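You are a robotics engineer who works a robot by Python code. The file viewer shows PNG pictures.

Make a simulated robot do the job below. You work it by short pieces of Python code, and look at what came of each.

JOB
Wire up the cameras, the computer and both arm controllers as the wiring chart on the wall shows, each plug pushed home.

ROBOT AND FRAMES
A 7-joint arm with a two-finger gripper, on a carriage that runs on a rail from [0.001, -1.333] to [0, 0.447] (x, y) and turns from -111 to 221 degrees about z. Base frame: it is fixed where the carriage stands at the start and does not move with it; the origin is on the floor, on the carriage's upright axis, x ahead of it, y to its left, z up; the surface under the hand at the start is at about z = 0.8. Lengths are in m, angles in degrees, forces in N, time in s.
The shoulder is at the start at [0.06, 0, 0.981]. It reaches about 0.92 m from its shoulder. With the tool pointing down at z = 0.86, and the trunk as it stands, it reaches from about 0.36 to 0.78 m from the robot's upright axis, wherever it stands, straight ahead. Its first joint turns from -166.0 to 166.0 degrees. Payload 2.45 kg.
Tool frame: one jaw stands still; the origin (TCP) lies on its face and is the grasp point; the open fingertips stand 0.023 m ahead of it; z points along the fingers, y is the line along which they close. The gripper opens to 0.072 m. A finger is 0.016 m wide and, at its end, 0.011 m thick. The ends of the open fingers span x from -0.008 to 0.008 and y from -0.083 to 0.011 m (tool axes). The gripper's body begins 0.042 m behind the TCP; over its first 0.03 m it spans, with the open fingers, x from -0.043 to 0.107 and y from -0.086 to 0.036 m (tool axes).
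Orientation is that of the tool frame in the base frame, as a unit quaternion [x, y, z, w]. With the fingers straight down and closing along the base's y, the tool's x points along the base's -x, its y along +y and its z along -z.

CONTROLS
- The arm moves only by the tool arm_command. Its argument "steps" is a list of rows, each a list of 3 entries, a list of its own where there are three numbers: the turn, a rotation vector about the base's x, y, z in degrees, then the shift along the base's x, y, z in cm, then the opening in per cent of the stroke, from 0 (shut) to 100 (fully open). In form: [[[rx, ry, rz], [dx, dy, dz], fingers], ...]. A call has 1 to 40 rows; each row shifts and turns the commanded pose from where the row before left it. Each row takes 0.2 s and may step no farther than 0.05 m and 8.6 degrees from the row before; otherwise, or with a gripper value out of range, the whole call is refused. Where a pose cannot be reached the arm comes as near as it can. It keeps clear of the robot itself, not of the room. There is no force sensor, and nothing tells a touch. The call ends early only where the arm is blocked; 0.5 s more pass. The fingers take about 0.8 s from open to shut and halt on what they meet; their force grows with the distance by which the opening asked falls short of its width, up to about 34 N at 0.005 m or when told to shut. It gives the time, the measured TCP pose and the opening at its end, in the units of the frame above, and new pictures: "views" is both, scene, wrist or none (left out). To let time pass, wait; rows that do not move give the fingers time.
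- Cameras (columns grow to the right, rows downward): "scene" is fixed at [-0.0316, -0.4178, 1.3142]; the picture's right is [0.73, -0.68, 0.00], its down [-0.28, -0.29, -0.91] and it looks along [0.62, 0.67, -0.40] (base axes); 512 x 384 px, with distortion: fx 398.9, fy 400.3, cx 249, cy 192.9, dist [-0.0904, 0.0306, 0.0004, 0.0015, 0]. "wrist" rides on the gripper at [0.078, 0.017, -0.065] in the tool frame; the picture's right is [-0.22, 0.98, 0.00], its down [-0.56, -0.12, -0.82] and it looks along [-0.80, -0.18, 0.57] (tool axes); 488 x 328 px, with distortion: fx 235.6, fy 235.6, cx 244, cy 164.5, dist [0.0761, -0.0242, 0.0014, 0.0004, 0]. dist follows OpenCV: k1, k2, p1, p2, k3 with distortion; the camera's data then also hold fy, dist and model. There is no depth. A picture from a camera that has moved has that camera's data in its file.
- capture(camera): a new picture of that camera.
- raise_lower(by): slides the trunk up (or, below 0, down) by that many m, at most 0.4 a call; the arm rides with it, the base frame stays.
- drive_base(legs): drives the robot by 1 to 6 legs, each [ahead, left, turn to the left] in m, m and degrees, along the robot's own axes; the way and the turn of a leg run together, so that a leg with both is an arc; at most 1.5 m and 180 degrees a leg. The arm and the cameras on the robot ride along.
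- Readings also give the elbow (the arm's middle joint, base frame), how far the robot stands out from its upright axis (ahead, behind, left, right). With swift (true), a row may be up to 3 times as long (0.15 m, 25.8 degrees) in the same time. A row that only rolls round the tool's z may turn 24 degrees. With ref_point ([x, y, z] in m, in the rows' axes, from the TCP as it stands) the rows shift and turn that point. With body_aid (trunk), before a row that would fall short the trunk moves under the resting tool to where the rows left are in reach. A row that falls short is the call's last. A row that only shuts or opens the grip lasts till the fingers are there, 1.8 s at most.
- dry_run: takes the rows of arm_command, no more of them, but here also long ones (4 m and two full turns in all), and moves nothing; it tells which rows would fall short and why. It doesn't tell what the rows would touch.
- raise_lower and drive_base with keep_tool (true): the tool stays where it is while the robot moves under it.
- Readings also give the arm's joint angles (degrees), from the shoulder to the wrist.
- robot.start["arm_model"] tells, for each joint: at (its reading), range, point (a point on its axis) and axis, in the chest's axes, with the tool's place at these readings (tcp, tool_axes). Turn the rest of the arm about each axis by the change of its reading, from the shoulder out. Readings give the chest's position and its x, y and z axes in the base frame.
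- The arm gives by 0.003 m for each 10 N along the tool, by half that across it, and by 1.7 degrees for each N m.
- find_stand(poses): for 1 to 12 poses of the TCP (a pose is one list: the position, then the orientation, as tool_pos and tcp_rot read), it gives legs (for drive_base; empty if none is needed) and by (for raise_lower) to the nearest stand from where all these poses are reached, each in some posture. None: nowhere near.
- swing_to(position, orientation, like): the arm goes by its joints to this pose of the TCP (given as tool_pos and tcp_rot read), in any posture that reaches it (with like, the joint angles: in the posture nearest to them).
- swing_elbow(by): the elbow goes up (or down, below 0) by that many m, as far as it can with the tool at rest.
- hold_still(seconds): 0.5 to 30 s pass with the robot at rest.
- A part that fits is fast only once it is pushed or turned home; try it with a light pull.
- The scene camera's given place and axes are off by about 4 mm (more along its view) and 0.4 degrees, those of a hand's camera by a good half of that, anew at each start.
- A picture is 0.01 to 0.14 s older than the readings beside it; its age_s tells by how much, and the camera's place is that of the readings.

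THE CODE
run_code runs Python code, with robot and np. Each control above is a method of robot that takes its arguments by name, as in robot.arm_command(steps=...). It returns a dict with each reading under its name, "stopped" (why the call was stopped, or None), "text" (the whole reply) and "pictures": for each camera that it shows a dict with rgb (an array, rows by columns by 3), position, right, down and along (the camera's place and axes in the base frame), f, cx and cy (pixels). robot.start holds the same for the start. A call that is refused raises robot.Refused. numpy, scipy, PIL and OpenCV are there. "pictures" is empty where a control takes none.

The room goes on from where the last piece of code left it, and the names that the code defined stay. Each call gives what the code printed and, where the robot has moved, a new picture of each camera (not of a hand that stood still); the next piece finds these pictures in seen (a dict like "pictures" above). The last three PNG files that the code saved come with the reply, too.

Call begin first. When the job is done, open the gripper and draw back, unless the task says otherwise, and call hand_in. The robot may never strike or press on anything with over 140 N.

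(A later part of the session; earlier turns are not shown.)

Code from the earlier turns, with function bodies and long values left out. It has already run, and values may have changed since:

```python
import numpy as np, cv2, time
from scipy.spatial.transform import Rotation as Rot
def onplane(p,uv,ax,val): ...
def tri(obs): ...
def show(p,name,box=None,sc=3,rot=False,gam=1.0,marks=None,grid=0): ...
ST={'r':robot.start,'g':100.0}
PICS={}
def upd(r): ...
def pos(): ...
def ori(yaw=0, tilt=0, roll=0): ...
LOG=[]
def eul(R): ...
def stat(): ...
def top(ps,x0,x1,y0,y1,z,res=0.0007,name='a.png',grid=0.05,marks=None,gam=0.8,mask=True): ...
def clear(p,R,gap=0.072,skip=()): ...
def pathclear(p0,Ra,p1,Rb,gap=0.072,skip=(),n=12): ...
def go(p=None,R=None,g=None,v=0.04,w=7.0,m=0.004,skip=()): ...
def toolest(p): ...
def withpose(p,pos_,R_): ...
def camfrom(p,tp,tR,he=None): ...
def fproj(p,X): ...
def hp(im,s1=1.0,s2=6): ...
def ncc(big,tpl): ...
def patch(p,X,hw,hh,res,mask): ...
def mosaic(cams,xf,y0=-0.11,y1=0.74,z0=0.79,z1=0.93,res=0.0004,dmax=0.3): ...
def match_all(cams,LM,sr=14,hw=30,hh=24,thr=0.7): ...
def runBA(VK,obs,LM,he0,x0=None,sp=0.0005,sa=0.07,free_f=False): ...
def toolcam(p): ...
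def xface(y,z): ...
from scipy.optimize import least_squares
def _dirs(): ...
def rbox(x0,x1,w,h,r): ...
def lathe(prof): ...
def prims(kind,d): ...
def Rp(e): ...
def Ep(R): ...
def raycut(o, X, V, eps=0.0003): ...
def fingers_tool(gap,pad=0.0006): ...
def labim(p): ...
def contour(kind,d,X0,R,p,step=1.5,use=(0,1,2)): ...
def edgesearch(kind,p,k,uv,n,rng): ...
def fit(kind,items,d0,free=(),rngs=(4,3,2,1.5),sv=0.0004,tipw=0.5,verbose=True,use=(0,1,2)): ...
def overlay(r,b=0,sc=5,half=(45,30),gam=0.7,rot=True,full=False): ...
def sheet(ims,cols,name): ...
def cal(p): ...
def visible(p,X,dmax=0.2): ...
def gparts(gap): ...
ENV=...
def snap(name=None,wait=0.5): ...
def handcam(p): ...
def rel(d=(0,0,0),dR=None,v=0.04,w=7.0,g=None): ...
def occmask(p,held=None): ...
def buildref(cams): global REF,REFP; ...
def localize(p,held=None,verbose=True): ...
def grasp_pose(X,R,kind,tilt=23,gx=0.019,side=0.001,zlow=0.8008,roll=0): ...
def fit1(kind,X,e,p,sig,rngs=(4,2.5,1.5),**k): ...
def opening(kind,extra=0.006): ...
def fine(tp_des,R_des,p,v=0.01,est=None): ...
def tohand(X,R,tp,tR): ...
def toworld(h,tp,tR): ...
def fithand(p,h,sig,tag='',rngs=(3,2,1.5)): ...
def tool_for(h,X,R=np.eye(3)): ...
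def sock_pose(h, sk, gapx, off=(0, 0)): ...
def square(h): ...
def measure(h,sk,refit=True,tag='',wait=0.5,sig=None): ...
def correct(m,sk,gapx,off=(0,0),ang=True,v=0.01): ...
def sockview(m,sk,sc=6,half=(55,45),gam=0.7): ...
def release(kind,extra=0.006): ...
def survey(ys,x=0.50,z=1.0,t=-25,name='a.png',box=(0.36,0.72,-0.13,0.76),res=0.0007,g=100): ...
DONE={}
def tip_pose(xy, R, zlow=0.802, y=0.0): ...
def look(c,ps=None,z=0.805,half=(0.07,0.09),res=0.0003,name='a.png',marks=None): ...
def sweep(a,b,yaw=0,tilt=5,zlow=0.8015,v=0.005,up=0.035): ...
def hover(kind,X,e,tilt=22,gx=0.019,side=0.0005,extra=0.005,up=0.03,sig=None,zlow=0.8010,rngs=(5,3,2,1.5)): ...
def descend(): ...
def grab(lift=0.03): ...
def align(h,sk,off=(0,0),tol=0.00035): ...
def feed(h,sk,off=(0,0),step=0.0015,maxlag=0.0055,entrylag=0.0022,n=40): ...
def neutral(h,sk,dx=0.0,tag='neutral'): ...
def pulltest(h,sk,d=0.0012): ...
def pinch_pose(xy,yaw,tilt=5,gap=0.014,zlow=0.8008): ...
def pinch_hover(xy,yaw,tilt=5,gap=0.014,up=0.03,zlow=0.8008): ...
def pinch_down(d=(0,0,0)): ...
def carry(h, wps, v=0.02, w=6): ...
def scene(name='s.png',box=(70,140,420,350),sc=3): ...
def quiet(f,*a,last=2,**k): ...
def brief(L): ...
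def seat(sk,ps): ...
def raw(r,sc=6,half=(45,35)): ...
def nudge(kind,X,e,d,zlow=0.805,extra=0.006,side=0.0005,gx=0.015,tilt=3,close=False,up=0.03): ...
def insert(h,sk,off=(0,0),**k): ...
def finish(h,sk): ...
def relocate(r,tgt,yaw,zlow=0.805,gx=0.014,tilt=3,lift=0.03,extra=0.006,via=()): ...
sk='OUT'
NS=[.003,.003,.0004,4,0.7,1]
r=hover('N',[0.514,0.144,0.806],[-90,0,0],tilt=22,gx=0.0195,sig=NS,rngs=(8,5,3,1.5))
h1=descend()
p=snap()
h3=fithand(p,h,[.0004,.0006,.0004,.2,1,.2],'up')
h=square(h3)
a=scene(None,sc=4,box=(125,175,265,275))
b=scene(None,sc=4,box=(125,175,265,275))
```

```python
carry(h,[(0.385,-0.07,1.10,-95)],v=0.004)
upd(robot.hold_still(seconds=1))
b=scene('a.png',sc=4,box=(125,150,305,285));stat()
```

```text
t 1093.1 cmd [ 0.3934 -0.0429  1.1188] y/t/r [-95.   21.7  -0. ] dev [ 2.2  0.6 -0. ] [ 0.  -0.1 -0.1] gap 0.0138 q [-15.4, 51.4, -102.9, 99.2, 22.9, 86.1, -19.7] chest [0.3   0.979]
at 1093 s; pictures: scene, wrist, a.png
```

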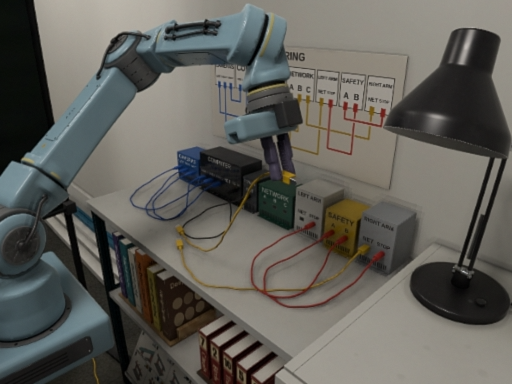

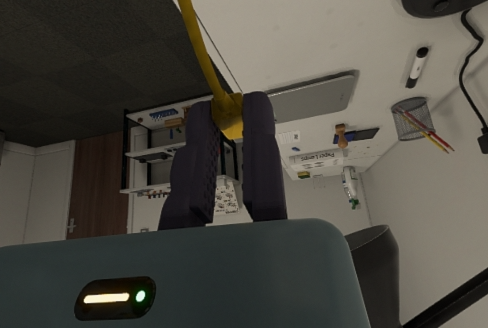

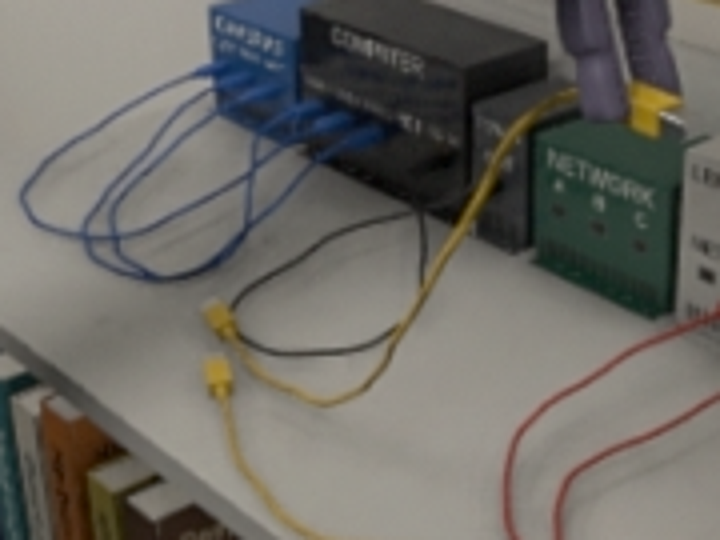

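```python
carry(h,[(0.46,-0.06,1.14,-90),(0.48,-0.05,1.20,-88)],v=0.006)
upd(robot.hold_still(seconds=1))
b=scene('a.png',sc=4,box=(145,170,305,305));stat()
```

```text
t 1100.4 cmd [ 0.485  -0.022   1.2188] y/t/r [-88.   21.7   0. ] dev [1.6 1.8 0.6] [ 0.4 -0.3 -0.5] gap 0.0138 q [-10.7, 46.6, -97.4, 70.7, 9.1, 106.7, -16.3] chest [0.3   0.981]
at 1100 s; pictures: scene, wrist, a.png
```

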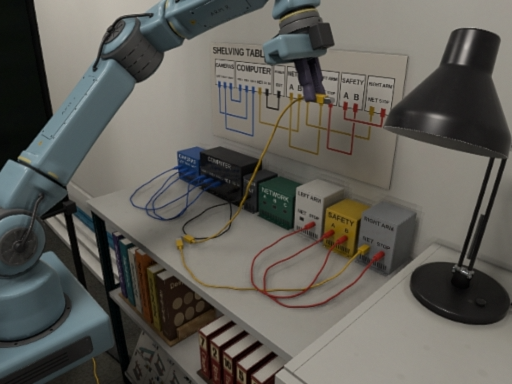

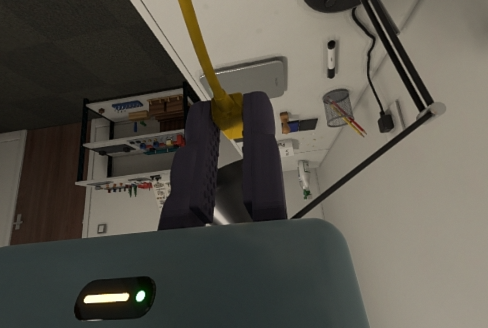

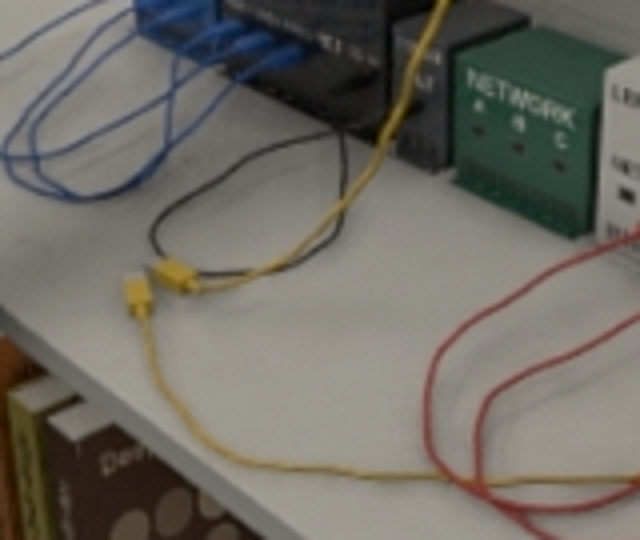

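```python
carry(h,[(0.49,-0.045,1.275,-88)],v=0.005)
upd(robot.hold_still(seconds=1))
b=scene('a.png',sc=4,box=(145,170,305,305));stat()
```

```text
t 1105.3 cmd [ 0.495  -0.017   1.2938] y/t/r [-88.   21.7   0. ] dev [1.5 1.9 1. ] [ 0.4 -0.3 -0.5] gap 0.0138 q [-1.2, 42.2, -91.9, 49.3, -3.4, 125.7, -19.1] chest [0.3  0.98]
at 1105 s; pictures: scene, wrist, a.png
```

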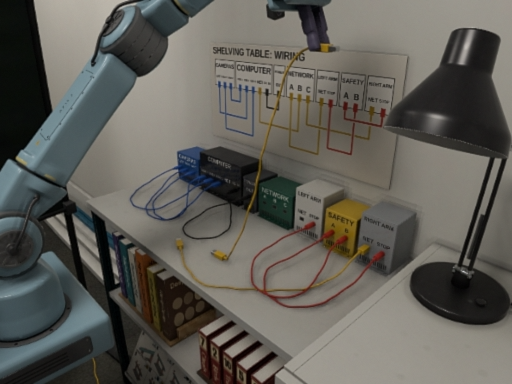

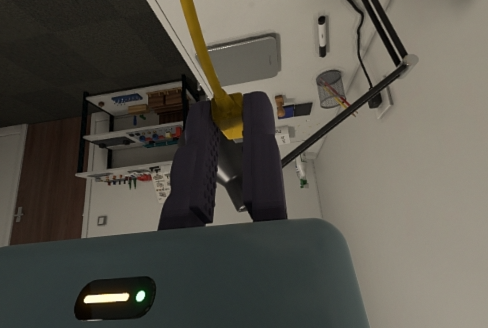

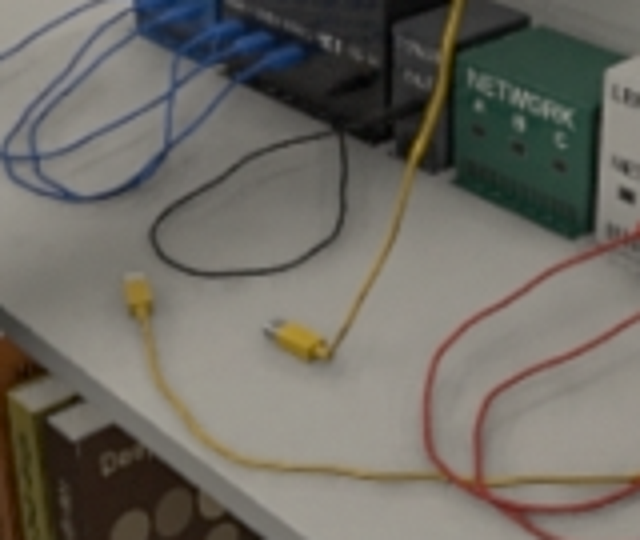

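```python
sk='B'
carry(h,[(0.49,-0.06,1.15,-88),(0.52,-0.06,1.02,-80),(0.59,-0.01,0.98,-40),(0.63,0.11,0.97,0)],v=0.012,w=5)
a=scene(None,sc=2,box=(140,150,400,340))
carry(h,[(0.645,0.24,0.93,0),(0.66,0.253,0.88,0)],v=0.012,w=5)
b=scene(None,sc=2,box=(140,150,400,340));sheet([a,b],2,'a.png');stat()
```

```text
t 1119.8 cmd [0.6322 0.259  0.8988] y/t/r [-0.  21.7  0. ] dev [1.7 1.  3.2] [ 0.2 -0.  -0.3] gap 0.0138 q [-33.4, 51.3, -60.1, 103.0, 60.5, 53.9, -75.7] chest [0.3   0.981]
at 1120 s; pictures: scene, wrist, a.png
```

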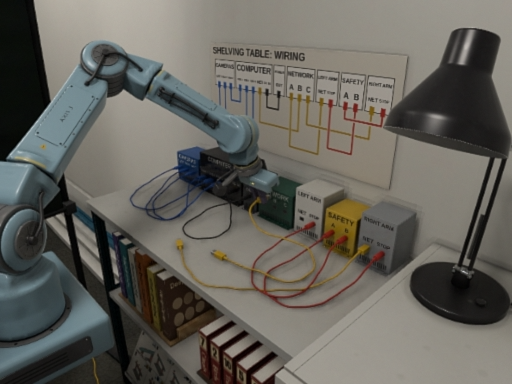

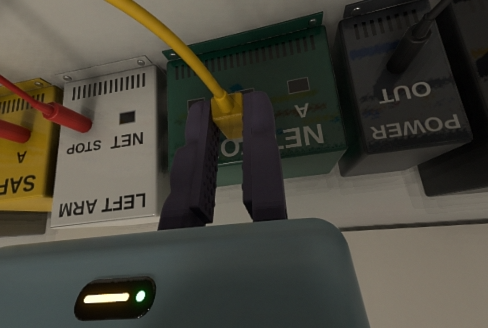

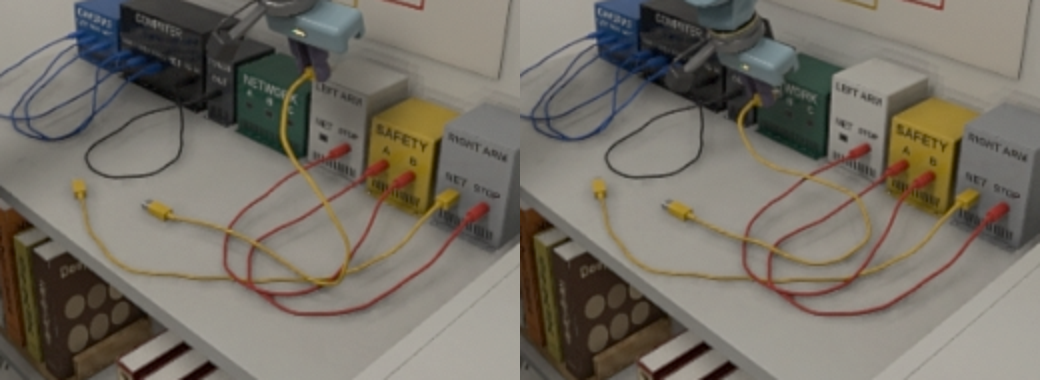

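```python
carry(h,[(0.668,0.253,0.847,0)],v=0.008,w=5)
ok=insert(h,sk)
if ok:
    release('N');DONE[sk]='Y2R'
    go([0.52,0.2,0.95],ori(0,-20),g=60);go([0.465,0.17,0.90],ori(0,-25));p=snap()
    look((0.46,0.22),half=(0.07,0.10),res=0.0003,z=0.806)
```

```text
a gap 15.04 tip x -2.04 y 0.08 z 0.27 | ang [ 0.2 -0.2 -0.1] | inhand [-0.1  0.   0.   0.3] | lag [2.97 0.69 2.89] n 21
f gap 0.30 tip x 12.70 y -0.09 z 0.13 | ang [ 0.1 -0.8 -0. ] | inhand [-0.1  0.  -0.   0.3] | lag [-1.57  0.69  3.02] n 17
f g13.60(0.15,0.16)L0.2 f g11.53(-0.33,0.24)L-0.4 f g10.71(-0.13,0.18)L0.3 f g9.66(-0.10,0.16)L0.8 f g7.87(-0.09,0.18)L0.5 f g6.25(-0.08,0.21)L1.7 f g4.84(-0.05,0.22)L3.2 f g3.07(0.01,0.20)L3.0 f g0.45(-0.07,0.19)L1.9 f g0.38(-0.07,0.17)L3.3 f g0.30(-0.09,0.13)L4.6
=> home
firm gap 0.29 tip x 12.71 y -0.10 z 0.16 | ang [ 0.1 -0.8 -0. ] | inhand [-0.1  0.   0.   0.3] | lag [-3.06  0.68  3.02] n 17
neutral gap 0.36 tip x 12.64 y -0.08 z 0.18 | ang [ 0.2 -0.4 -0. ] | inhand [-0.1  0.1 -0.   0.3] | lag [2.65 0.64 2.51] n 17
ne g0.36(-0.08,0.19)L0.3 pu g0.37(-0.08,0.20)L-0.9 pr g0.35(-0.10,0.19)L2.2 ne g0.36(-0.08,0.18)L0.4
pull ok True
at 1149 s; pictures: scene, wrist, a.png
```

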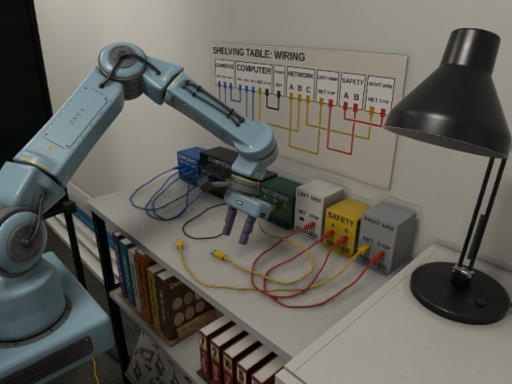

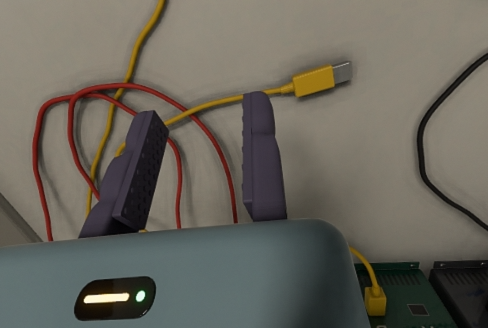

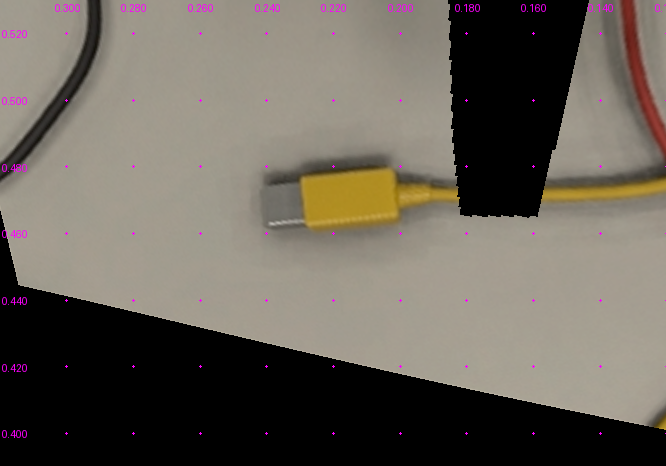

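```python
r0=fit1('N',[0.4695,0.2285,0.806],[94,0,0],cal(p),NS);print(r0['X'],r0['e'])
r=hover('N',r0['X'],[r0['e'][0],0,0],tilt=23,gx=0.0195,sig=NS)
a=[overlay(r,sc=3,half=(60,50))];a[0].save('a.png')
assert abs(r['dx'][:2]).max()<4
h1=descend();assert abs(h1['dx'][:3]).max()<2
h2,h3=grab(0.04);h=ST['h'];sk='CNET';assert 0.0125<ST['p']['gap']<0.015
a+=[overlay(h3,sc=3,half=(60,50))]
tp,tR=sock_pose(h,sk,0.0);print(clear(tp,tR,0.02)[:2])
carry(h,[(0.48,0.29,0.92,80),(0.54,0.40,0.94,45),(0.63,0.45,0.93,5),(0.66,0.451,0.89,0)],v=0.012,w=5)
a+=[scene(None,sc=2,box=(110,150,400,330))];sheet(a,3,'a.png')
```

```text
N n 94 rms 0.48 
[0.4688 0.2286 0.8058] [95.3801  0.1642 -0.7151]
N n 133 rms 0.51 
  plug [0.4677 0.227  0.8056] [95.4  0.1 -0.1] dx [-1.5  1.2 -0.2  0.   0.1 -0.1] clear (0.0332, 'cam', 'shelf')
  down err [-0.8 -2.5  0.4]
  hand open X [ 19.53  -8.84 -28.69] e [  0.52 -22.97   0.32] dx [ 0.12 -0.46  1.21  0.43 -0.03  0.05] gap 0.0195
  hand closed X [ 19.72  -5.64 -28.68] e [ -0.02 -23.47  -0.  ] dx [ 0.17  0.41  0.08 -0.02 -0.5   0.01] gap 0.0137
  hand lifted X [ 19.8   -5.55 -28.71] e [ -0.01 -24.02   0.  ] dx [ 0.08  0.1   0.01 -0.01 -0.55  0.  ] gap 0.0137
[(0.0087, 'motor', 'comp'), (0.013, 'finger', 'comp')]
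at 1170 s; pictures: scene, wrist, a.png
```

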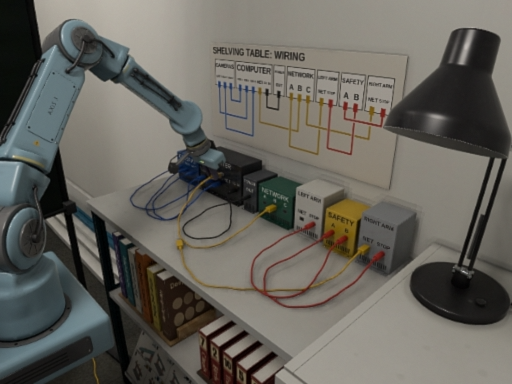

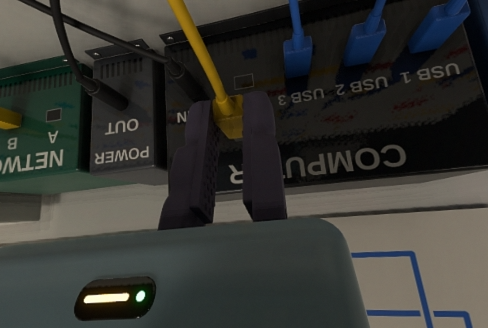

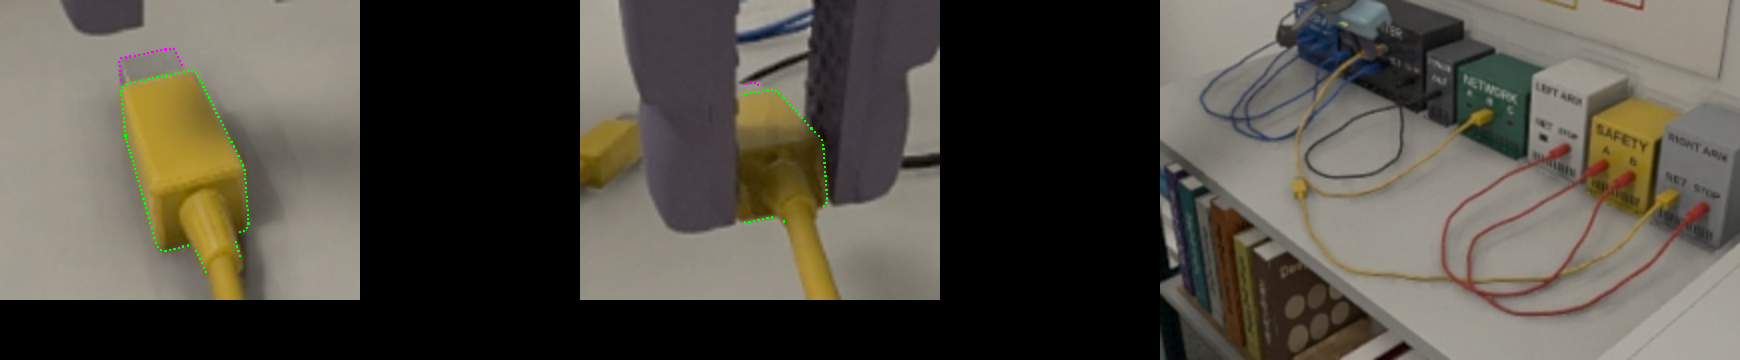

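```python
h['R']=Rp([0,-23.5,0])
carry(h,[(0.672,0.451,0.847,0)],v=0.008,w=5)
ok=insert(h,sk)
if ok:
    release('N',0.005);DONE[sk]='Y2L'
    go([0.52,0.35,0.96],ori(0,-20),g=60);go([0.425,0.26,0.90],ori(0,-28));p=snap()
    look((0.425,0.31),half=(0.07,0.10),res=0.0003,z=0.806)
```

```text
a gap 14.44 tip x -1.44 y -0.18 z 0.51 | ang [ 0.  -0.1 -0.3] | inhand [-0.  -0.1  0.   0.1] | lag [4.65 0.13 3.18] n 15
f gap 1.31 tip x 11.69 y 0.20 z 0.23 | ang [-0.2 -0.8 -0.2] | inhand [-0.  -0.1  0.1  0.2] | lag [-1.43  0.54  2.93] n 12
f g13.70(0.53,-0.63)L0.3 f g11.99(0.23,0.25)L0.1 f g11.19(0.24,0.26)L0.7 f g9.99(0.23,0.25)L1.0 f g8.02(0.25,0.27)L0.5 f g7.19(0.26,0.26)L2.7 f g5.33(0.33,0.24)L3.7 f g3.14(0.27,0.31)L3.1 f g1.38(0.24,0.27)L2.8 f g1.33(0.24,0.25)L4.2 f g1.31(0.20,0.23)L5.6
=> stuck
at 1189 s; pictures: scene, wrist
```

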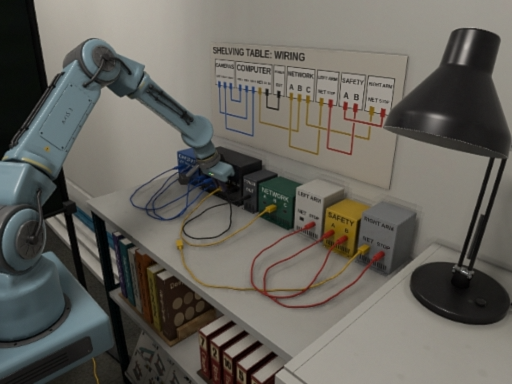

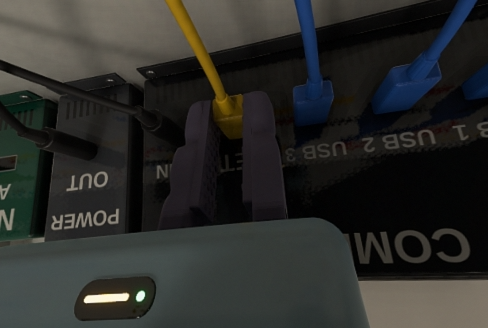

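```python
ok=finish(h,sk)
if ok:
    release('N',0.005);DONE[sk]='Y2L'
    d_=np.mean([l[2]-l[0] for l in LOG[-3:]],0);print(d_);ST['cp']=ST['cp']+d_*0.7
    go([0.52,0.35,0.96],ori(0,-20),g=60);go([0.425,0.26,0.90],ori(0,-28));p=snap()
    look((0.425,0.31),half=(0.07,0.10),res=0.0003,z=0.806)
```

```text
firm gap 1.27 tip x 11.73 y 0.20 z 0.22 | ang [-0.3 -0.9 -0.2] | inhand [-0.  -0.1  0.1  0.2] | lag [-2.83  0.61  3.05] n 14
neutral gap 1.36 tip x 11.64 y 0.23 z 0.29 | ang [-0.1 -0.1 -0.3] | inhand [-0.  -0.1  0.1  0.2] | lag [3.68 0.31 2.37] n 14
ne g1.30(0.23,0.28)L0.3 pu g1.38(0.20,0.30)L-0.8 pr g1.36(0.20,0.29)L2.3 ne g1.36(0.23,0.29)L0.5
pull ok True
[0.0038 0.0007 0.0018]
at 1201 s; pictures: scene, wrist, a.png
```

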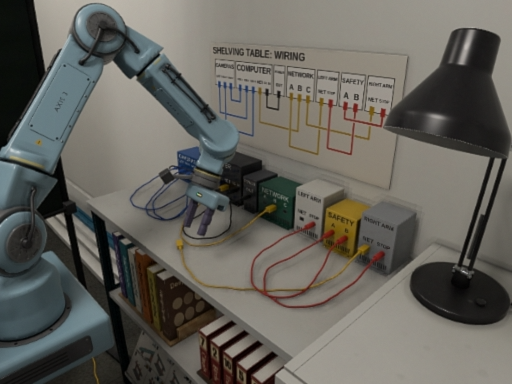

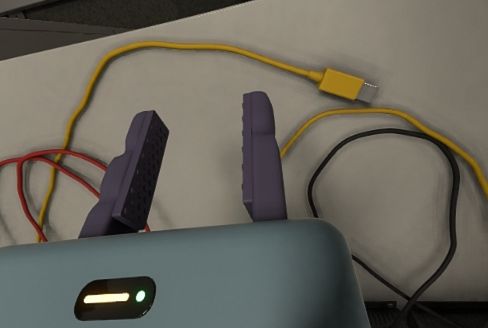

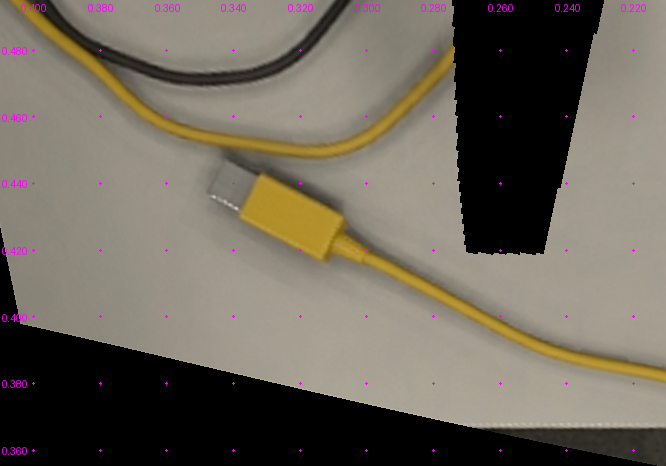

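```python
r0=fit1('N',[0.4365,0.335,0.806],[63,0,0],cal(p),NS);print(r0['X'],r0['e'])
r=hover('N',r0['X'],[r0['e'][0],0,0],tilt=21,gx=0.019,sig=NS,extra=0.004,side=0.001);stat()
a=[overlay(r,sc=3,half=(60,50))];a[0].save('a.png')
assert abs(r['dx'][:2]).max()<4
h1=descend();assert abs(h1['dx'][:3]).max()<2
h2,h3=grab(0.04);h=ST['h'];sk='C';assert 0.0125<ST['p']['gap']<0.015
a+=[overlay(h3,sc=3,half=(60,50))]
tp,tR=sock_pose(h,sk,0.0);print(clear(tp,tR,0.02)[:2])
carry(h,[(0.48,0.32,0.90,55),(0.57,0.27,0.91,25),(0.65,0.215,0.89,0)],v=0.012,w=5)
a+=[scene(None,sc=2,box=(140,150,410,340))];sheet(a,3,'a.png')
```

```text
N n 114 rms 0.49 
[0.4359 0.3339 0.8058] [62.0259  0.1777 -1.2108]
N n 124 rms 0.52 
  plug [0.4353 0.334  0.806 ] [61.7  0.2 -0.1] dx [-0.2  0.5  0.2 -0.3  0.2 -0.1] clear (0.0374, 'cam', 'shelf')
t 1206.1 cmd [0.416  0.3145 0.8553] y/t/r [62. 21. -0.] dev [1.6 0.7 2.6] [-0.2  0.2 -0.1] gap 0.0187 q [7.5, 25.6, 0.2, 139.6, 64.2, 23.6, -142.7] chest [0.299 0.981]
  down err [-0.7 -1.1 -0.6]
  hand open X [ 18.19  -8.64 -27.15] e [ -0.25 -20.95  -0.  ] dx [-0.32 -0.11  0.32 -0.07  0.04  0.01] gap 0.0187
  hand closed X [ 18.19  -6.07 -27.11] e [ -0.03 -20.78  -0.01] dx [-0.02 -0.12  0.04 -0.02  0.17  0.  ] gap 0.0136
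  hand lifted X [ 18.21  -5.98 -27.12] e [ -0.03 -20.92  -0.  ] dx [ 0.03  0.08 -0.   -0.03 -0.14  0.01] gap 0.0136
[(0.0027, 'motor', 'la'), (0.0109, 'finger', 'pow')]
at 1218 s; pictures: scene, wrist, a.png
```

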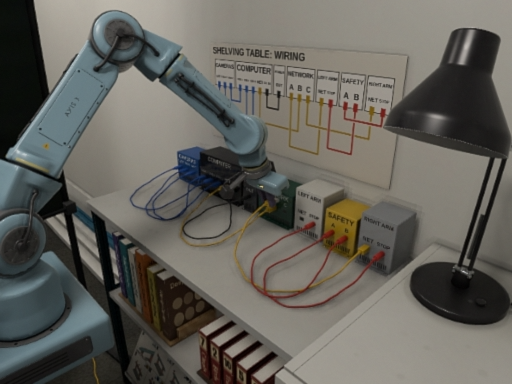

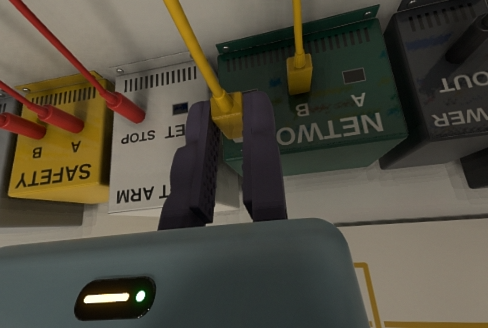

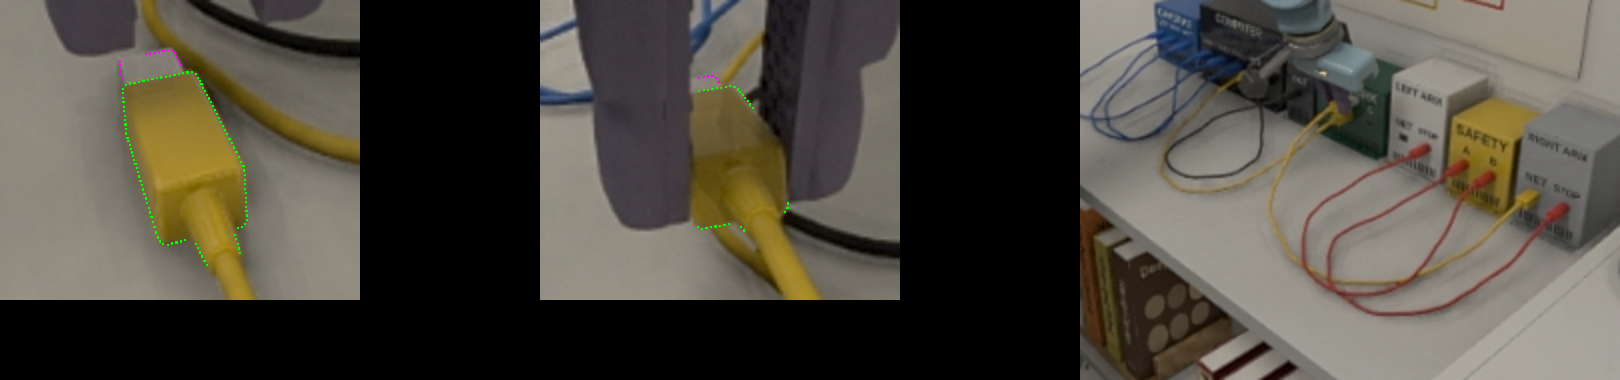

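```python
carry(h,[(0.670,0.2148,0.847,0)],v=0.008,w=5)
ok=insert(h,sk)
if ok:
    release('N',0.005);DONE[sk]='Y1L'
    go([0.52,0.3,0.98],ori(0,-10),g=100);go([0.36,0.62,1.0],ori(0,-35));p=snap('fl1');stat()
    show(p,'a.png',sc=2,rot=True,gam=0.55,box=(0,0,488,240))
```

```text
a gap 14.68 tip x -1.68 y 0.21 z -0.33 | ang [ 0.1 -0.1  0.1] | inhand [-0.1  0.1 -0.   0.2] | lag [ 1.22  0.01 -0.1 ] n 18
f gap 0.55 tip x 12.45 y -0.14 z 0.31 | ang [ 0.  -0.5  0.2] | inhand [-0.1  0.1 -0.   0.2] | lag [-4.02 -0.52  0.48] n 21
f g13.44(-0.30,-0.27)L0.2 f g11.95(-0.25,0.44)L0.2 f g11.46(0.23,0.45)L1.2 f g10.19(0.15,0.43)L1.4 f g8.46(0.19,0.41)L1.1 f g6.62(-0.01,0.40)L2.3 f g5.36(-0.08,0.39)L4.0 f g2.85(-0.03,0.40)L2.9 f g1.83(-0.02,0.36)L3.4 f g0.59(-0.13,0.32)L3.7 f g0.55(-0.14,0.31)L5.1
=> home
firm gap 0.54 tip x 12.45 y -0.16 z 0.30 | ang [ 0.  -0.8  0.3] | inhand [-0.1  0.1 -0.   0.2] | lag [-5.41 -0.54  0.68] n 21
neutral gap 0.58 tip x 12.42 y -0.15 z 0.36 | ang [ 0.2 -0.1  0.1] | inhand [-0.1  0.1 -0.   0.2] | lag [ 0.7  -0.54  0.3 ] n 21
ne g0.56(-0.16,0.36)L0.3 pu g0.60(-0.15,0.39)L-0.9 pr g0.58(-0.13,0.34)L2.3 ne g0.58(-0.15,0.36)L0.4
pull ok True
t 1249.7 cmd [0.36 0.62 1.  ] y/t/r [ -0. -35.   0.] dev [ 1.5  1.  -2.4] [ 0.   0.2 -0.3] gap 0.0716 q [-62.7, 34.6, -36.1, 96.9, -1.3, 109.7, -20.3] chest [0.299 0.98 ]
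at 1250 s; pictures: scene, wrist, a.png
```

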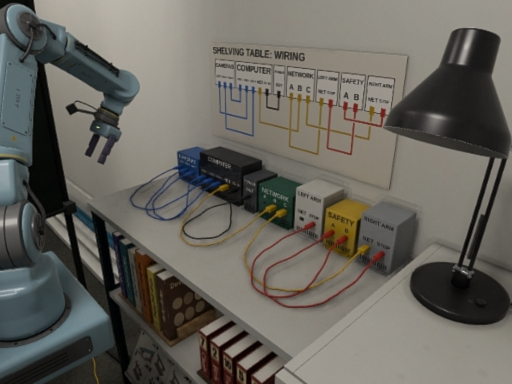

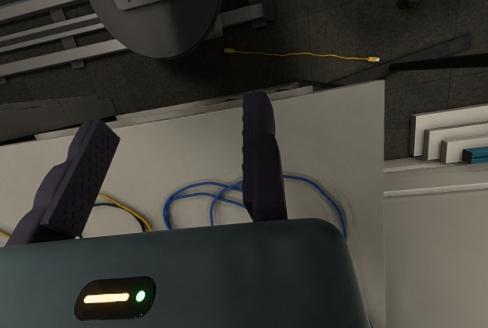

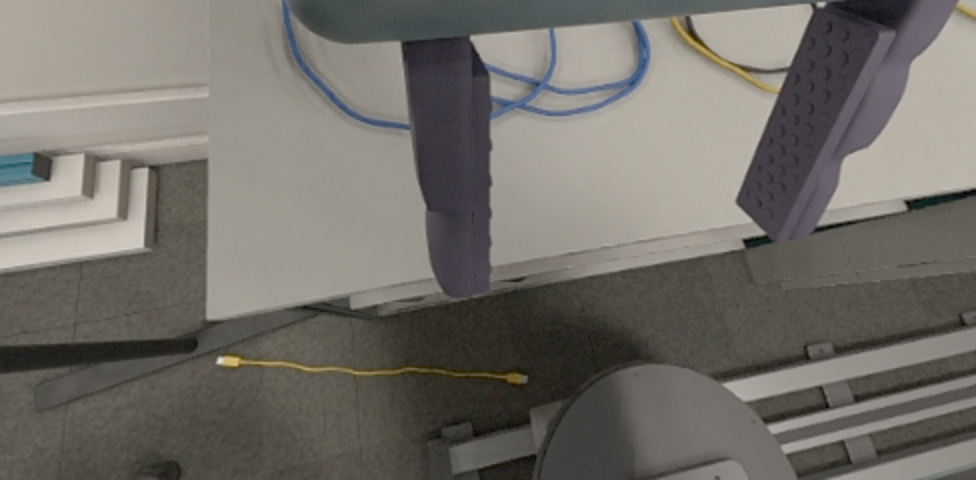

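```python
q=cal(PICS['fl1'])
for n,uv in dict(tip=(223.5,50),boot=(236,51),far=(378,60),railcorner=(268,27),tab=(252,27),foot=(470,43)).items(): print(n,onplane(q,uv,2,0.005))
go([0.30,0.72,1.0],ori(-45,-25));go([0.24,0.72,0.98],ori(-80,-20));p=snap('fl2');stat()
show(p,'a.png',sc=2,rot=True,gam=0.55,box=(0,0,488,240))
print(ST['r']['text'])
```

```text
tip [0.2015 0.437  0.005 ]
boot [0.2153 0.4883 0.005 ]
far [0.3618 1.0321 0.005 ]
railcorner [0.1582 0.6309 0.005 ]
tab [0.1449 0.5686 0.005 ]
foot [0.3692 1.3318 0.005 ]
t 1254.7 cmd [0.24 0.72 0.98] y/t/r [-80. -20.  -0.] dev [-0.9 -0.1  0.1] [ 0.4 -0.1 -0.1] gap 0.0716 q [-104.1, 24.7, -53.4, 119.6, 41.3, 49.7, 82.3] chest [0.299 0.98 ]
time: 1254.7
tool_pos: [0.2391, 0.7199, 0.9801]
tcp_rot: [0.633, 0.754, 0.115, -0.135]
finger_gap: 0.0716
joint angles: [-104.1, 24.7, -53.4, 119.6, 41.3, 49.7, 82.3]
elbow: [0.0455, 0.4898, 1.3389]
trunk travel left (down, up): [-0.464, 0.126]
robot x, y, heading: [-0.0002, 0.2992, -0.0]
stands out: [0.31, 0.228, 0.498, 1.843]
chest position: [0.0002, 0.2993, 0.9804]
chest axes: [[1.0, 0.0016, 0.0], [-0.0016, 1.0, 0.0], [0.0, 0.0, 1.0]]
at 1255 s; pictures: scene, wrist, a.png
```

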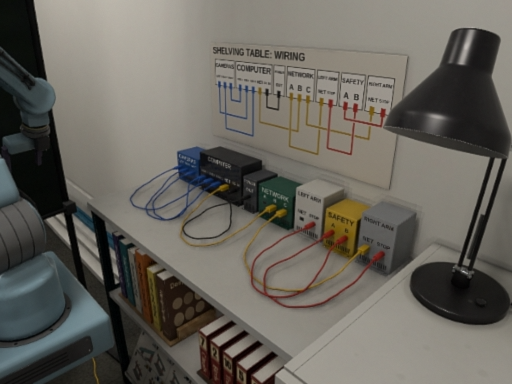

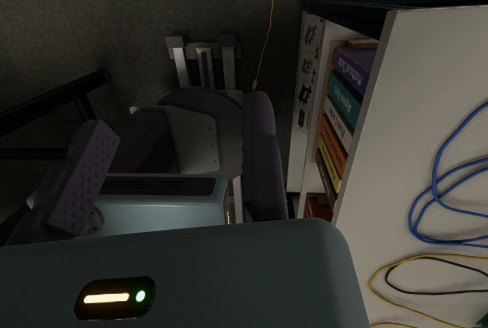

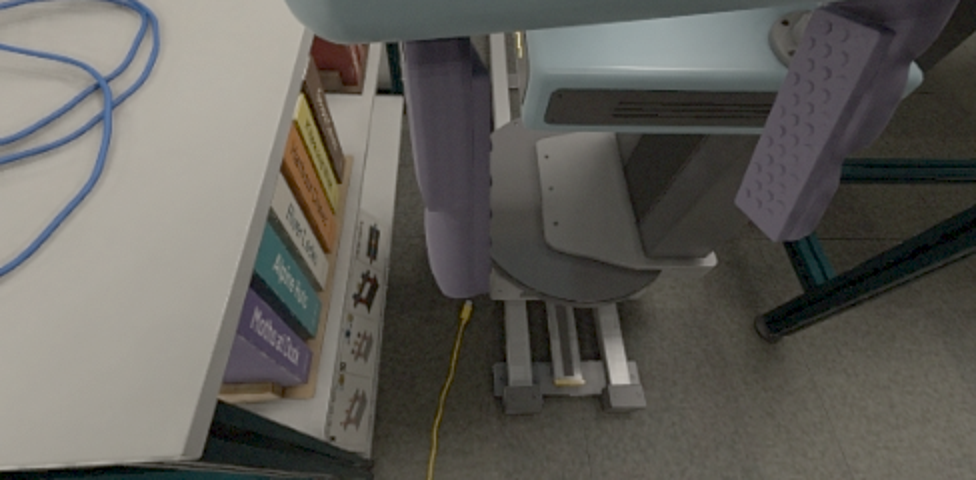

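```python
q1,q2=cal(PICS['fl1']),cal(PICS['fl2'])
rc=lambda u,v:(487.5-u/2+0.25-0.5+0.25,239.5-v/2)
for n,a,b in [('plug',(517,379),(466,312)),('stop out corner',(430,441),(504,413)),('tab',(458,428),(497,368))]:
    print(n,tri([(q1,rc(*a)),(q2,rc(*b))]))
print('shelf foot',onplane(q2,rc(373,470),2,0.0),onplane(q2,rc(402,97),2,0.1))
for z in (0.03,0.06,0.09): print(z,onplane(q2,rc(507,330),2,z),onplane(q2,rc(620,330),2,z),onplane(q2,rc(504,413),2,z),onplane(q2,rc(645,406),2,z))
Xf=np.array([0.205,0.450,0.006]);gp,gR=grasp_pose(Xf+[0,0,0.8],Rp([-105,0,0]),'N',22);gp[2]-=0.8
print(gp)
qq=Rot.from_matrix(gR).as_quat().tolist()
print(robot.find_stand(poses=[gp.tolist()+qq,(gp+[0,0,0.1]).tolist()+qq])['text'])
AM=robot.start['arm_model']
def fk(q,chest):
    R=np.eye(3);t=np.zeros(3);P=[]
    for i in range(7):
        a=np.array(AM['axis'][i]);c=np.array(AM['point'][i]);P.append(R@c+t+chest)
        Ri=Rot.from_rotvec(a/np.linalg.norm(a)*np.radians(q[i]-AM['at'][i])).as_matrix()
        t=t+R@(c-Ri@c);R=R@Ri
    return np.array(P),R@np.array(AM['tcp'])+t+chest,R@np.array(AM['tool_axes']).T
print(fk(ST['r']['joint angles'],np.array(ST['r']['chest position'])))
```

```text
plug (array([0.2067, 0.4604, 0.0053]), [[0.1, 0.1], [-0.1, 0.1]])
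stop out corner (array([ 0.1321,  0.652 , -0.0125]), [[-0.0, -0.0], [0.0, -0.0]])
tab (array([0.1594, 0.5966, 0.1126]), [[-0.9, -1.4], [1.3, -0.9]])
shelf foot [0.3772 0.7341 0.    ] [ 0.3778 -0.0797  0.1   ]
0.03 [0.1216 0.5062 0.03  ] [-0.1222  0.5082  0.03  ] [0.1365 0.6565 0.03  ] [-0.1419  0.6494  0.03  ]
0.06 [0.1253 0.5138 0.06  ] [-0.1115  0.5158  0.06  ] [0.1398 0.6598 0.06  ] [-0.1306  0.6529  0.06  ]
0.09 [0.129  0.5215 0.09  ] [-0.1008  0.5234  0.09  ] [0.143  0.6631 0.09  ] [-0.1193  0.6564  0.09  ]
[0.2201 0.4736 0.0251]
legs: []
by: -0.3
(array([[0.0602, 0.2993, 0.812 ],
       [0.0602, 0.2993, 0.9804],
       [0.0478, 0.3487, 1.091 ],
       [0.0436, 0.4914, 1.3396],
       [0.116 , 0.5627, 1.2961],
       [0.251 , 0.6567, 1.1494],
       [0.247 , 0.6808, 1.0838]]), array([0.2406, 0.7191, 0.9792]), array([[-0.1621,  0.9851, -0.0573],
       [ 0.9234,  0.1719,  0.3432],
       [ 0.3479,  0.0027, -0.9375]]))
at 1255 s; pictures: scene, wrist
```

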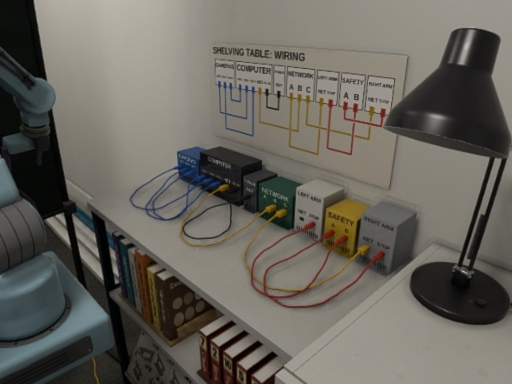

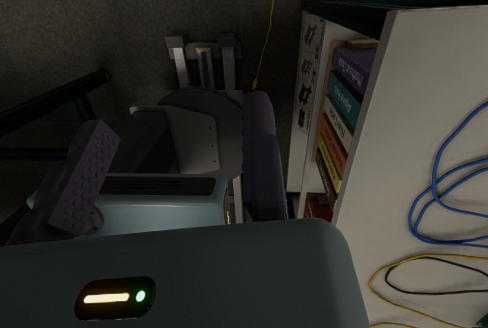

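```python
ENV['shelf']=(0.36,0.82,-0.135,0.76,-0.1,0.80);ENV['floor']=(-1,1,-1,2,-1,0.0);ENV['rail']=(-0.125,0.125,-1.5,0.66,-0.1,0.055)
def armx():
    P,t,R=fk(ST['r']['joint angles'],np.array(ST['r']['chest position']))
    print('  elbow',np.round(P[3],2),'fore',np.round(P[4],2),'wrist',np.round(P[5],2),'tcp',pos(),'q',ST['r']['joint angles']);return P
def resync():
    p=snap();tp,tR=toolest(p);ST['cp']=tp;ST['cR']=tR;return p
go([0.215,0.76,0.98],ori(-105,5));armx()
upd(robot.drive_base(legs=[[0,-0.25,0]]));resync();print(ST['r']['robot x, y, heading']);armx()
upd(robot.raise_lower(by=-0.2));resync();armx()
upd(robot.raise_lower(by=-0.2));p=resync();armx();stat()
```

```text
elbow [0.02 0.55 1.3 ] fore [0.08 0.64 1.27] wrist [0.22 0.77 1.16] tcp [0.2144 0.7602 0.9796] q [-105.1, 35.3, -49.6, 100.0, 7.3, 74.6, 130.2]
[-0.0014, 0.0498, -0.0]
  elbow [0.02 0.3  1.3 ] fore [0.08 0.39 1.27] wrist [0.22 0.52 1.16] tcp [0.2155 0.5084 0.9795] q [-105.1, 35.3, -49.5, 100.1, 7.3, 74.4, 130.1]
  elbow [0.02 0.3  1.1 ] fore [0.09 0.39 1.07] wrist [0.22 0.52 0.96] tcp [0.2158 0.5081 0.7778] q [-105.0, 35.4, -49.5, 100.1, 7.6, 74.2, 130.1]
  elbow [0.02 0.3  0.9 ] fore [0.08 0.39 0.87] wrist [0.22 0.52 0.76] tcp [0.2148 0.5093 0.5796] q [-105.1, 35.3, -49.6, 100.0, 7.4, 74.4, 130.1]
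t 1266.4 cmd [0.2148 0.5093 0.5799] y/t/r [-105.2    4.6    0.1] dev [-0.  -0.  -0.3] [0.  0.1 0. ] gap 0.0716 q [-105.1, 35.3, -49.6, 100.0, 7.4, 74.4, 130.1] chest [0.049 0.582]
at 1266 s; pictures: scene, wrist
```

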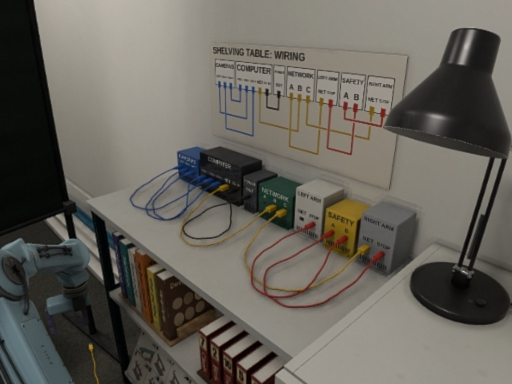

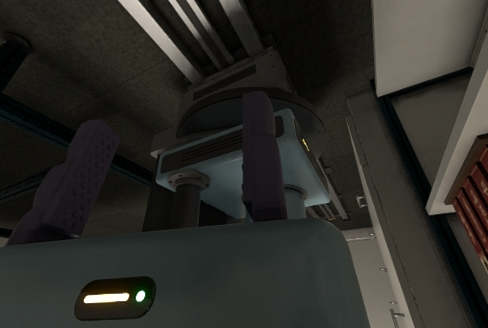

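```python
upd(robot.raise_lower(by=-0.05));resync()
def dry(wps):
    rows=[];pc,Rc=ST['cp'],ST['cR']
    for pp,R in wps:
        pp=np.array(pp,float);rows+=[[Rot.from_matrix(R@Rc.T).as_rotvec(degrees=True).tolist(),((pp-pc)*100).tolist(),ST['g']]];pc,Rc=pp,R
    print(robot.dry_run(steps=rows)['text'])
dry([([0.22,0.49,0.35],ori(-105,5)),([0.22,0.48,0.18],ori(-105,15)),(gp+[0,0,0.03],gR),(gp,gR)])
print(clear(gp,gR,0.021)[:4])
go([0.22,0.49,0.35],ori(-105,5),g=60,v=0.025);armx()
go([0.22,0.44,0.20],ori(-105,-10),v=0.02);armx();p=snap()
top([cal(p)],0.13,0.30,0.38,0.56,0.006,res=0.0004,name='a.png',grid=0.02,mask=occmask(p),gam=0.6);
```

```text
every row is in reach
[(0.0008, 'finger', 'floor'), (0.0185, 'body', 'rail'), (0.0351, 'cam', 'floor'), (0.0414, 'motor', 'rail')]
  elbow [0.04 0.38 0.77] fore [0.1  0.44 0.7 ] wrist [0.23 0.51 0.53] tcp [0.2218 0.4898 0.3493] q [-97.0, 49.7, -38.2, 109.9, 31.1, 48.8, 124.0]
  elbow [0.3  0.34 0.69] fore [0.28 0.39 0.59] wrist [0.21 0.41 0.38] tcp [0.2205 0.4415 0.1997] q [-48.8, 62.8, 22.2, 123.0, 57.5, -25.4, 118.9]
at 1274 s; pictures: scene, wrist, a.png
```

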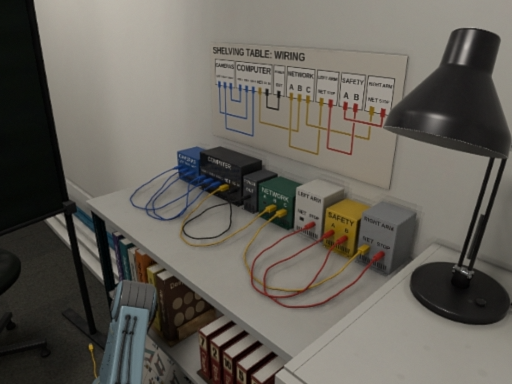

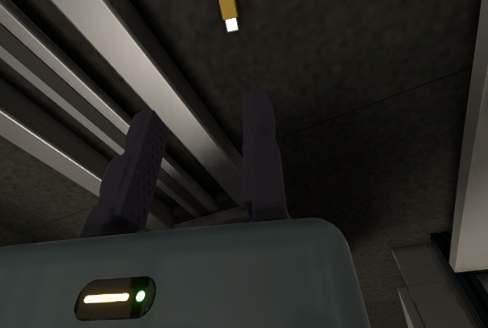

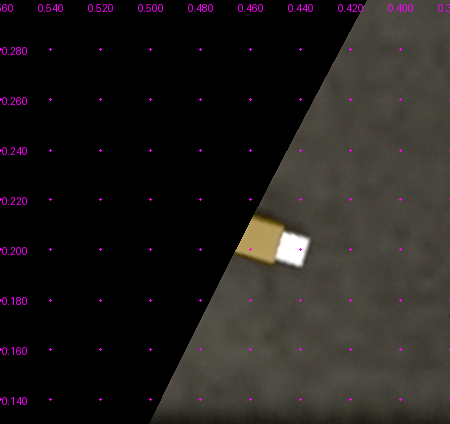

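```python
a=scene(None,sc=4,box=(90,225,250,384))
r_=upd(robot.swing_elbow(by=0.1));print(r_['text'].split('\n')[-1]);armx()
b=scene(None,sc=4,box=(90,225,250,384));c=show(PICS['s2'],None,box=(90,225,250,384),sc=4,gam=0.8);sheet([a,b,c],3,'a.png')
```

```text
chest axes: [[1.0, -0.0003, 0.0], [0.0003, 1.0, 0.0], [0.0, 0.0, 1.0]]
  elbow [0.24 0.37 0.7 ] fore [0.24 0.41 0.6 ] wrist [0.21 0.41 0.38] tcp [0.2202 0.4419 0.2002] q [-59.9, 60.0, 8.9, 123.0, 29.3, -16.2, 147.8]
at 1275 s; pictures: scene, wrist, a.png
```

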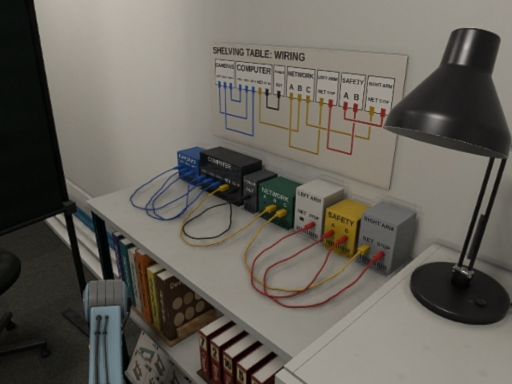

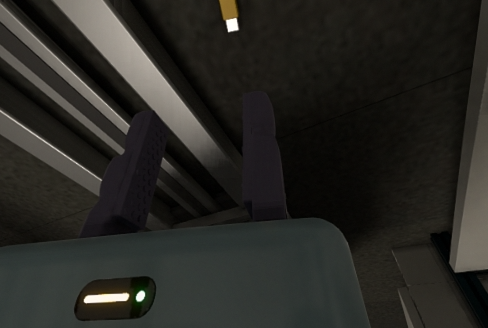

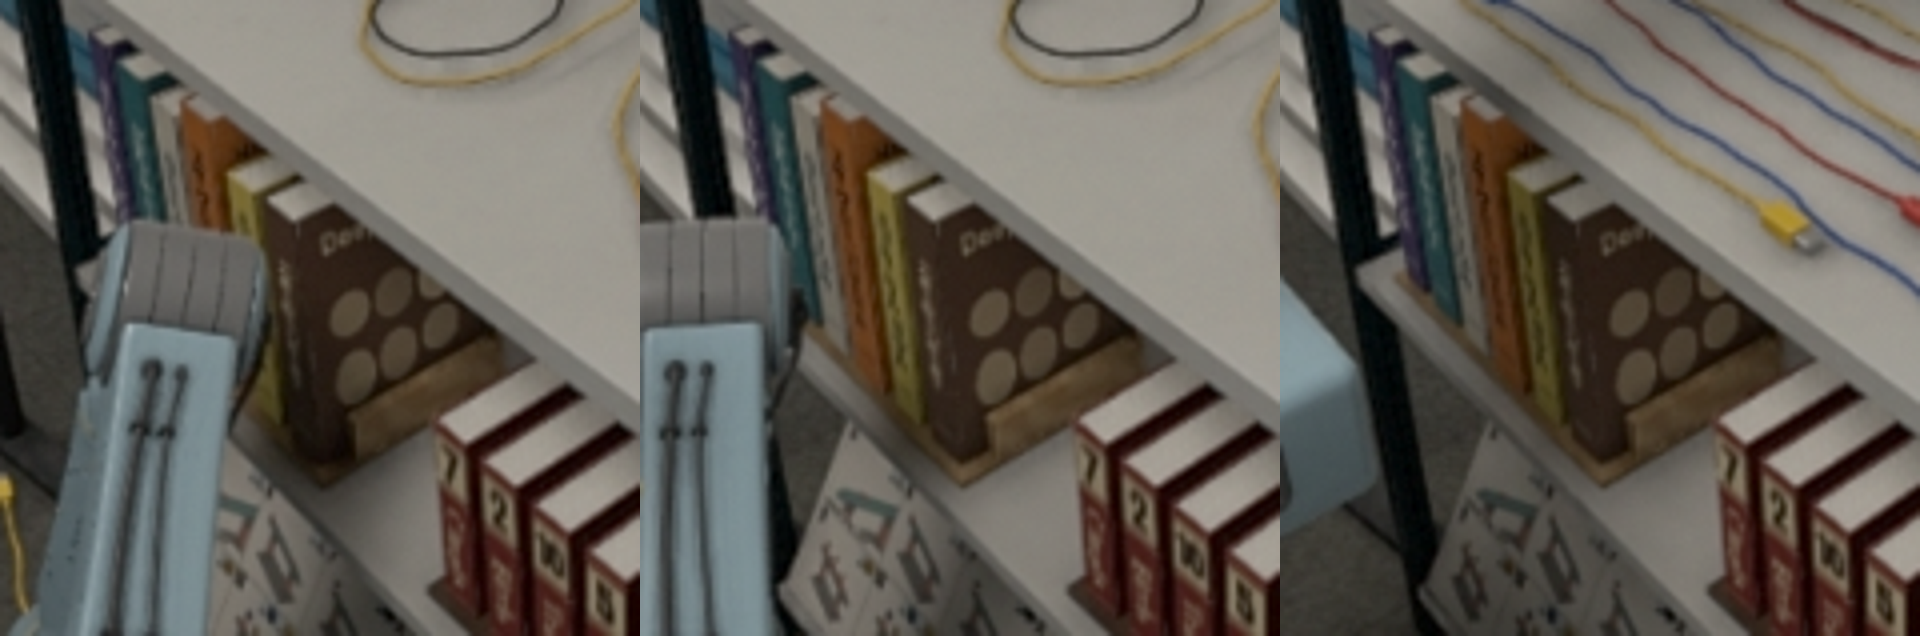

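```python
def ik(p,R,chest,q0,ex):
    def f(q):
        P,t,Rt=fk(q,chest)
        return np.r_[(t-p)*1000,Rot.from_matrix(Rt@R.T).as_rotvec(degrees=True)*5,(P[3][0]-ex)*30]
    rg=np.array(AM['range']);s=least_squares(f,q0,bounds=(rg[:,0]+3,rg[:,1]-3));return s.x,s.cost
ch=np.array(ST['r']['chest position']);qn=np.array(ST['r']['joint angles'])
for z in (0.025,0.06,0.14):
  for ex in (0.06,0.12,0.18):
    q,c=ik(np.array([0.222,0.48,z]),gR,ch,np.array([-90,70,-25,100,20,40,130.]),ex);print(z,ex,np.round(q),round(c,3),np.round(fk(q,ch)[0][3],2))
qt,c=ik(np.array([0.222,0.48,0.14]),gR,ch,np.array([-90,70,-25,100,20,40,130.]),0.12)
for t in np.linspace(0,1,6):
    P,tt,Rt=fk(qn+(qt-qn)*t,ch);print(np.round(P[3],2),np.round(P[5],2),np.round(tt,3),clear(tt,Rt,0.043)[0])
```

```text
0.025 0.06 [-93.  98. -38.  75.  43.  61. 123.] 0.0 [0.06 0.45 0.45]
0.025 0.12 [-83.  92. -21.  75.  22.  49. 140.] 0.0 [0.12 0.45 0.48]
0.025 0.18 [-73.  90.  -5.  75.  -5.  43. 160.] 0.0 [0.18 0.44 0.5 ]
0.06 0.06 [-93.  92. -36.  81.  40.  60. 123.] 0.0 [0.06 0.45 0.48]
0.06 0.12 [-83.  87. -20.  81.  21.  48. 140.] 0.0 [0.12 0.45 0.52]
0.06 0.18 [-73.  85.  -5.  81.  -5.  43. 160.] 0.0 [0.18 0.44 0.53]
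0.14 0.06 [-93.  81. -35.  90.  34.  59. 124.] 0.0 [0.06 0.45 0.57]
0.14 0.12 [-83.  76. -19.  90.  16.  49. 141.] 0.0 [0.12 0.45 0.6 ]
0.14 0.18 [-73.  74.  -4.  90.  -8.  45. 161.] 0.0 [0.18 0.43 0.61]
[0.24 0.37 0.7 ] [0.21 0.41 0.38] [0.221 0.442 0.2  ] (0.0799, 'cam', 'shelf')
[0.22 0.39 0.68] [0.22 0.44 0.36] [0.222 0.447 0.175] (0.0718, 'wrist', 'shelf')
[0.2  0.41 0.66] [0.23 0.46 0.34] [0.224 0.452 0.157] (0.0605, 'wrist', 'shelf')
[0.17 0.43 0.64] [0.24 0.49 0.32] [0.225 0.459 0.145] (0.0525, 'wrist', 'shelf')
[0.15 0.44 0.62] [0.24 0.52 0.31] [0.225 0.468 0.14 ] (0.0492, 'wrist', 'shelf')
[0.12 0.45 0.6 ] [0.24 0.55 0.31] [0.222 0.48  0.14 ] (0.052, 'wrist', 'shelf')
at 1275 s; pictures: none, as the robot has not moved
```

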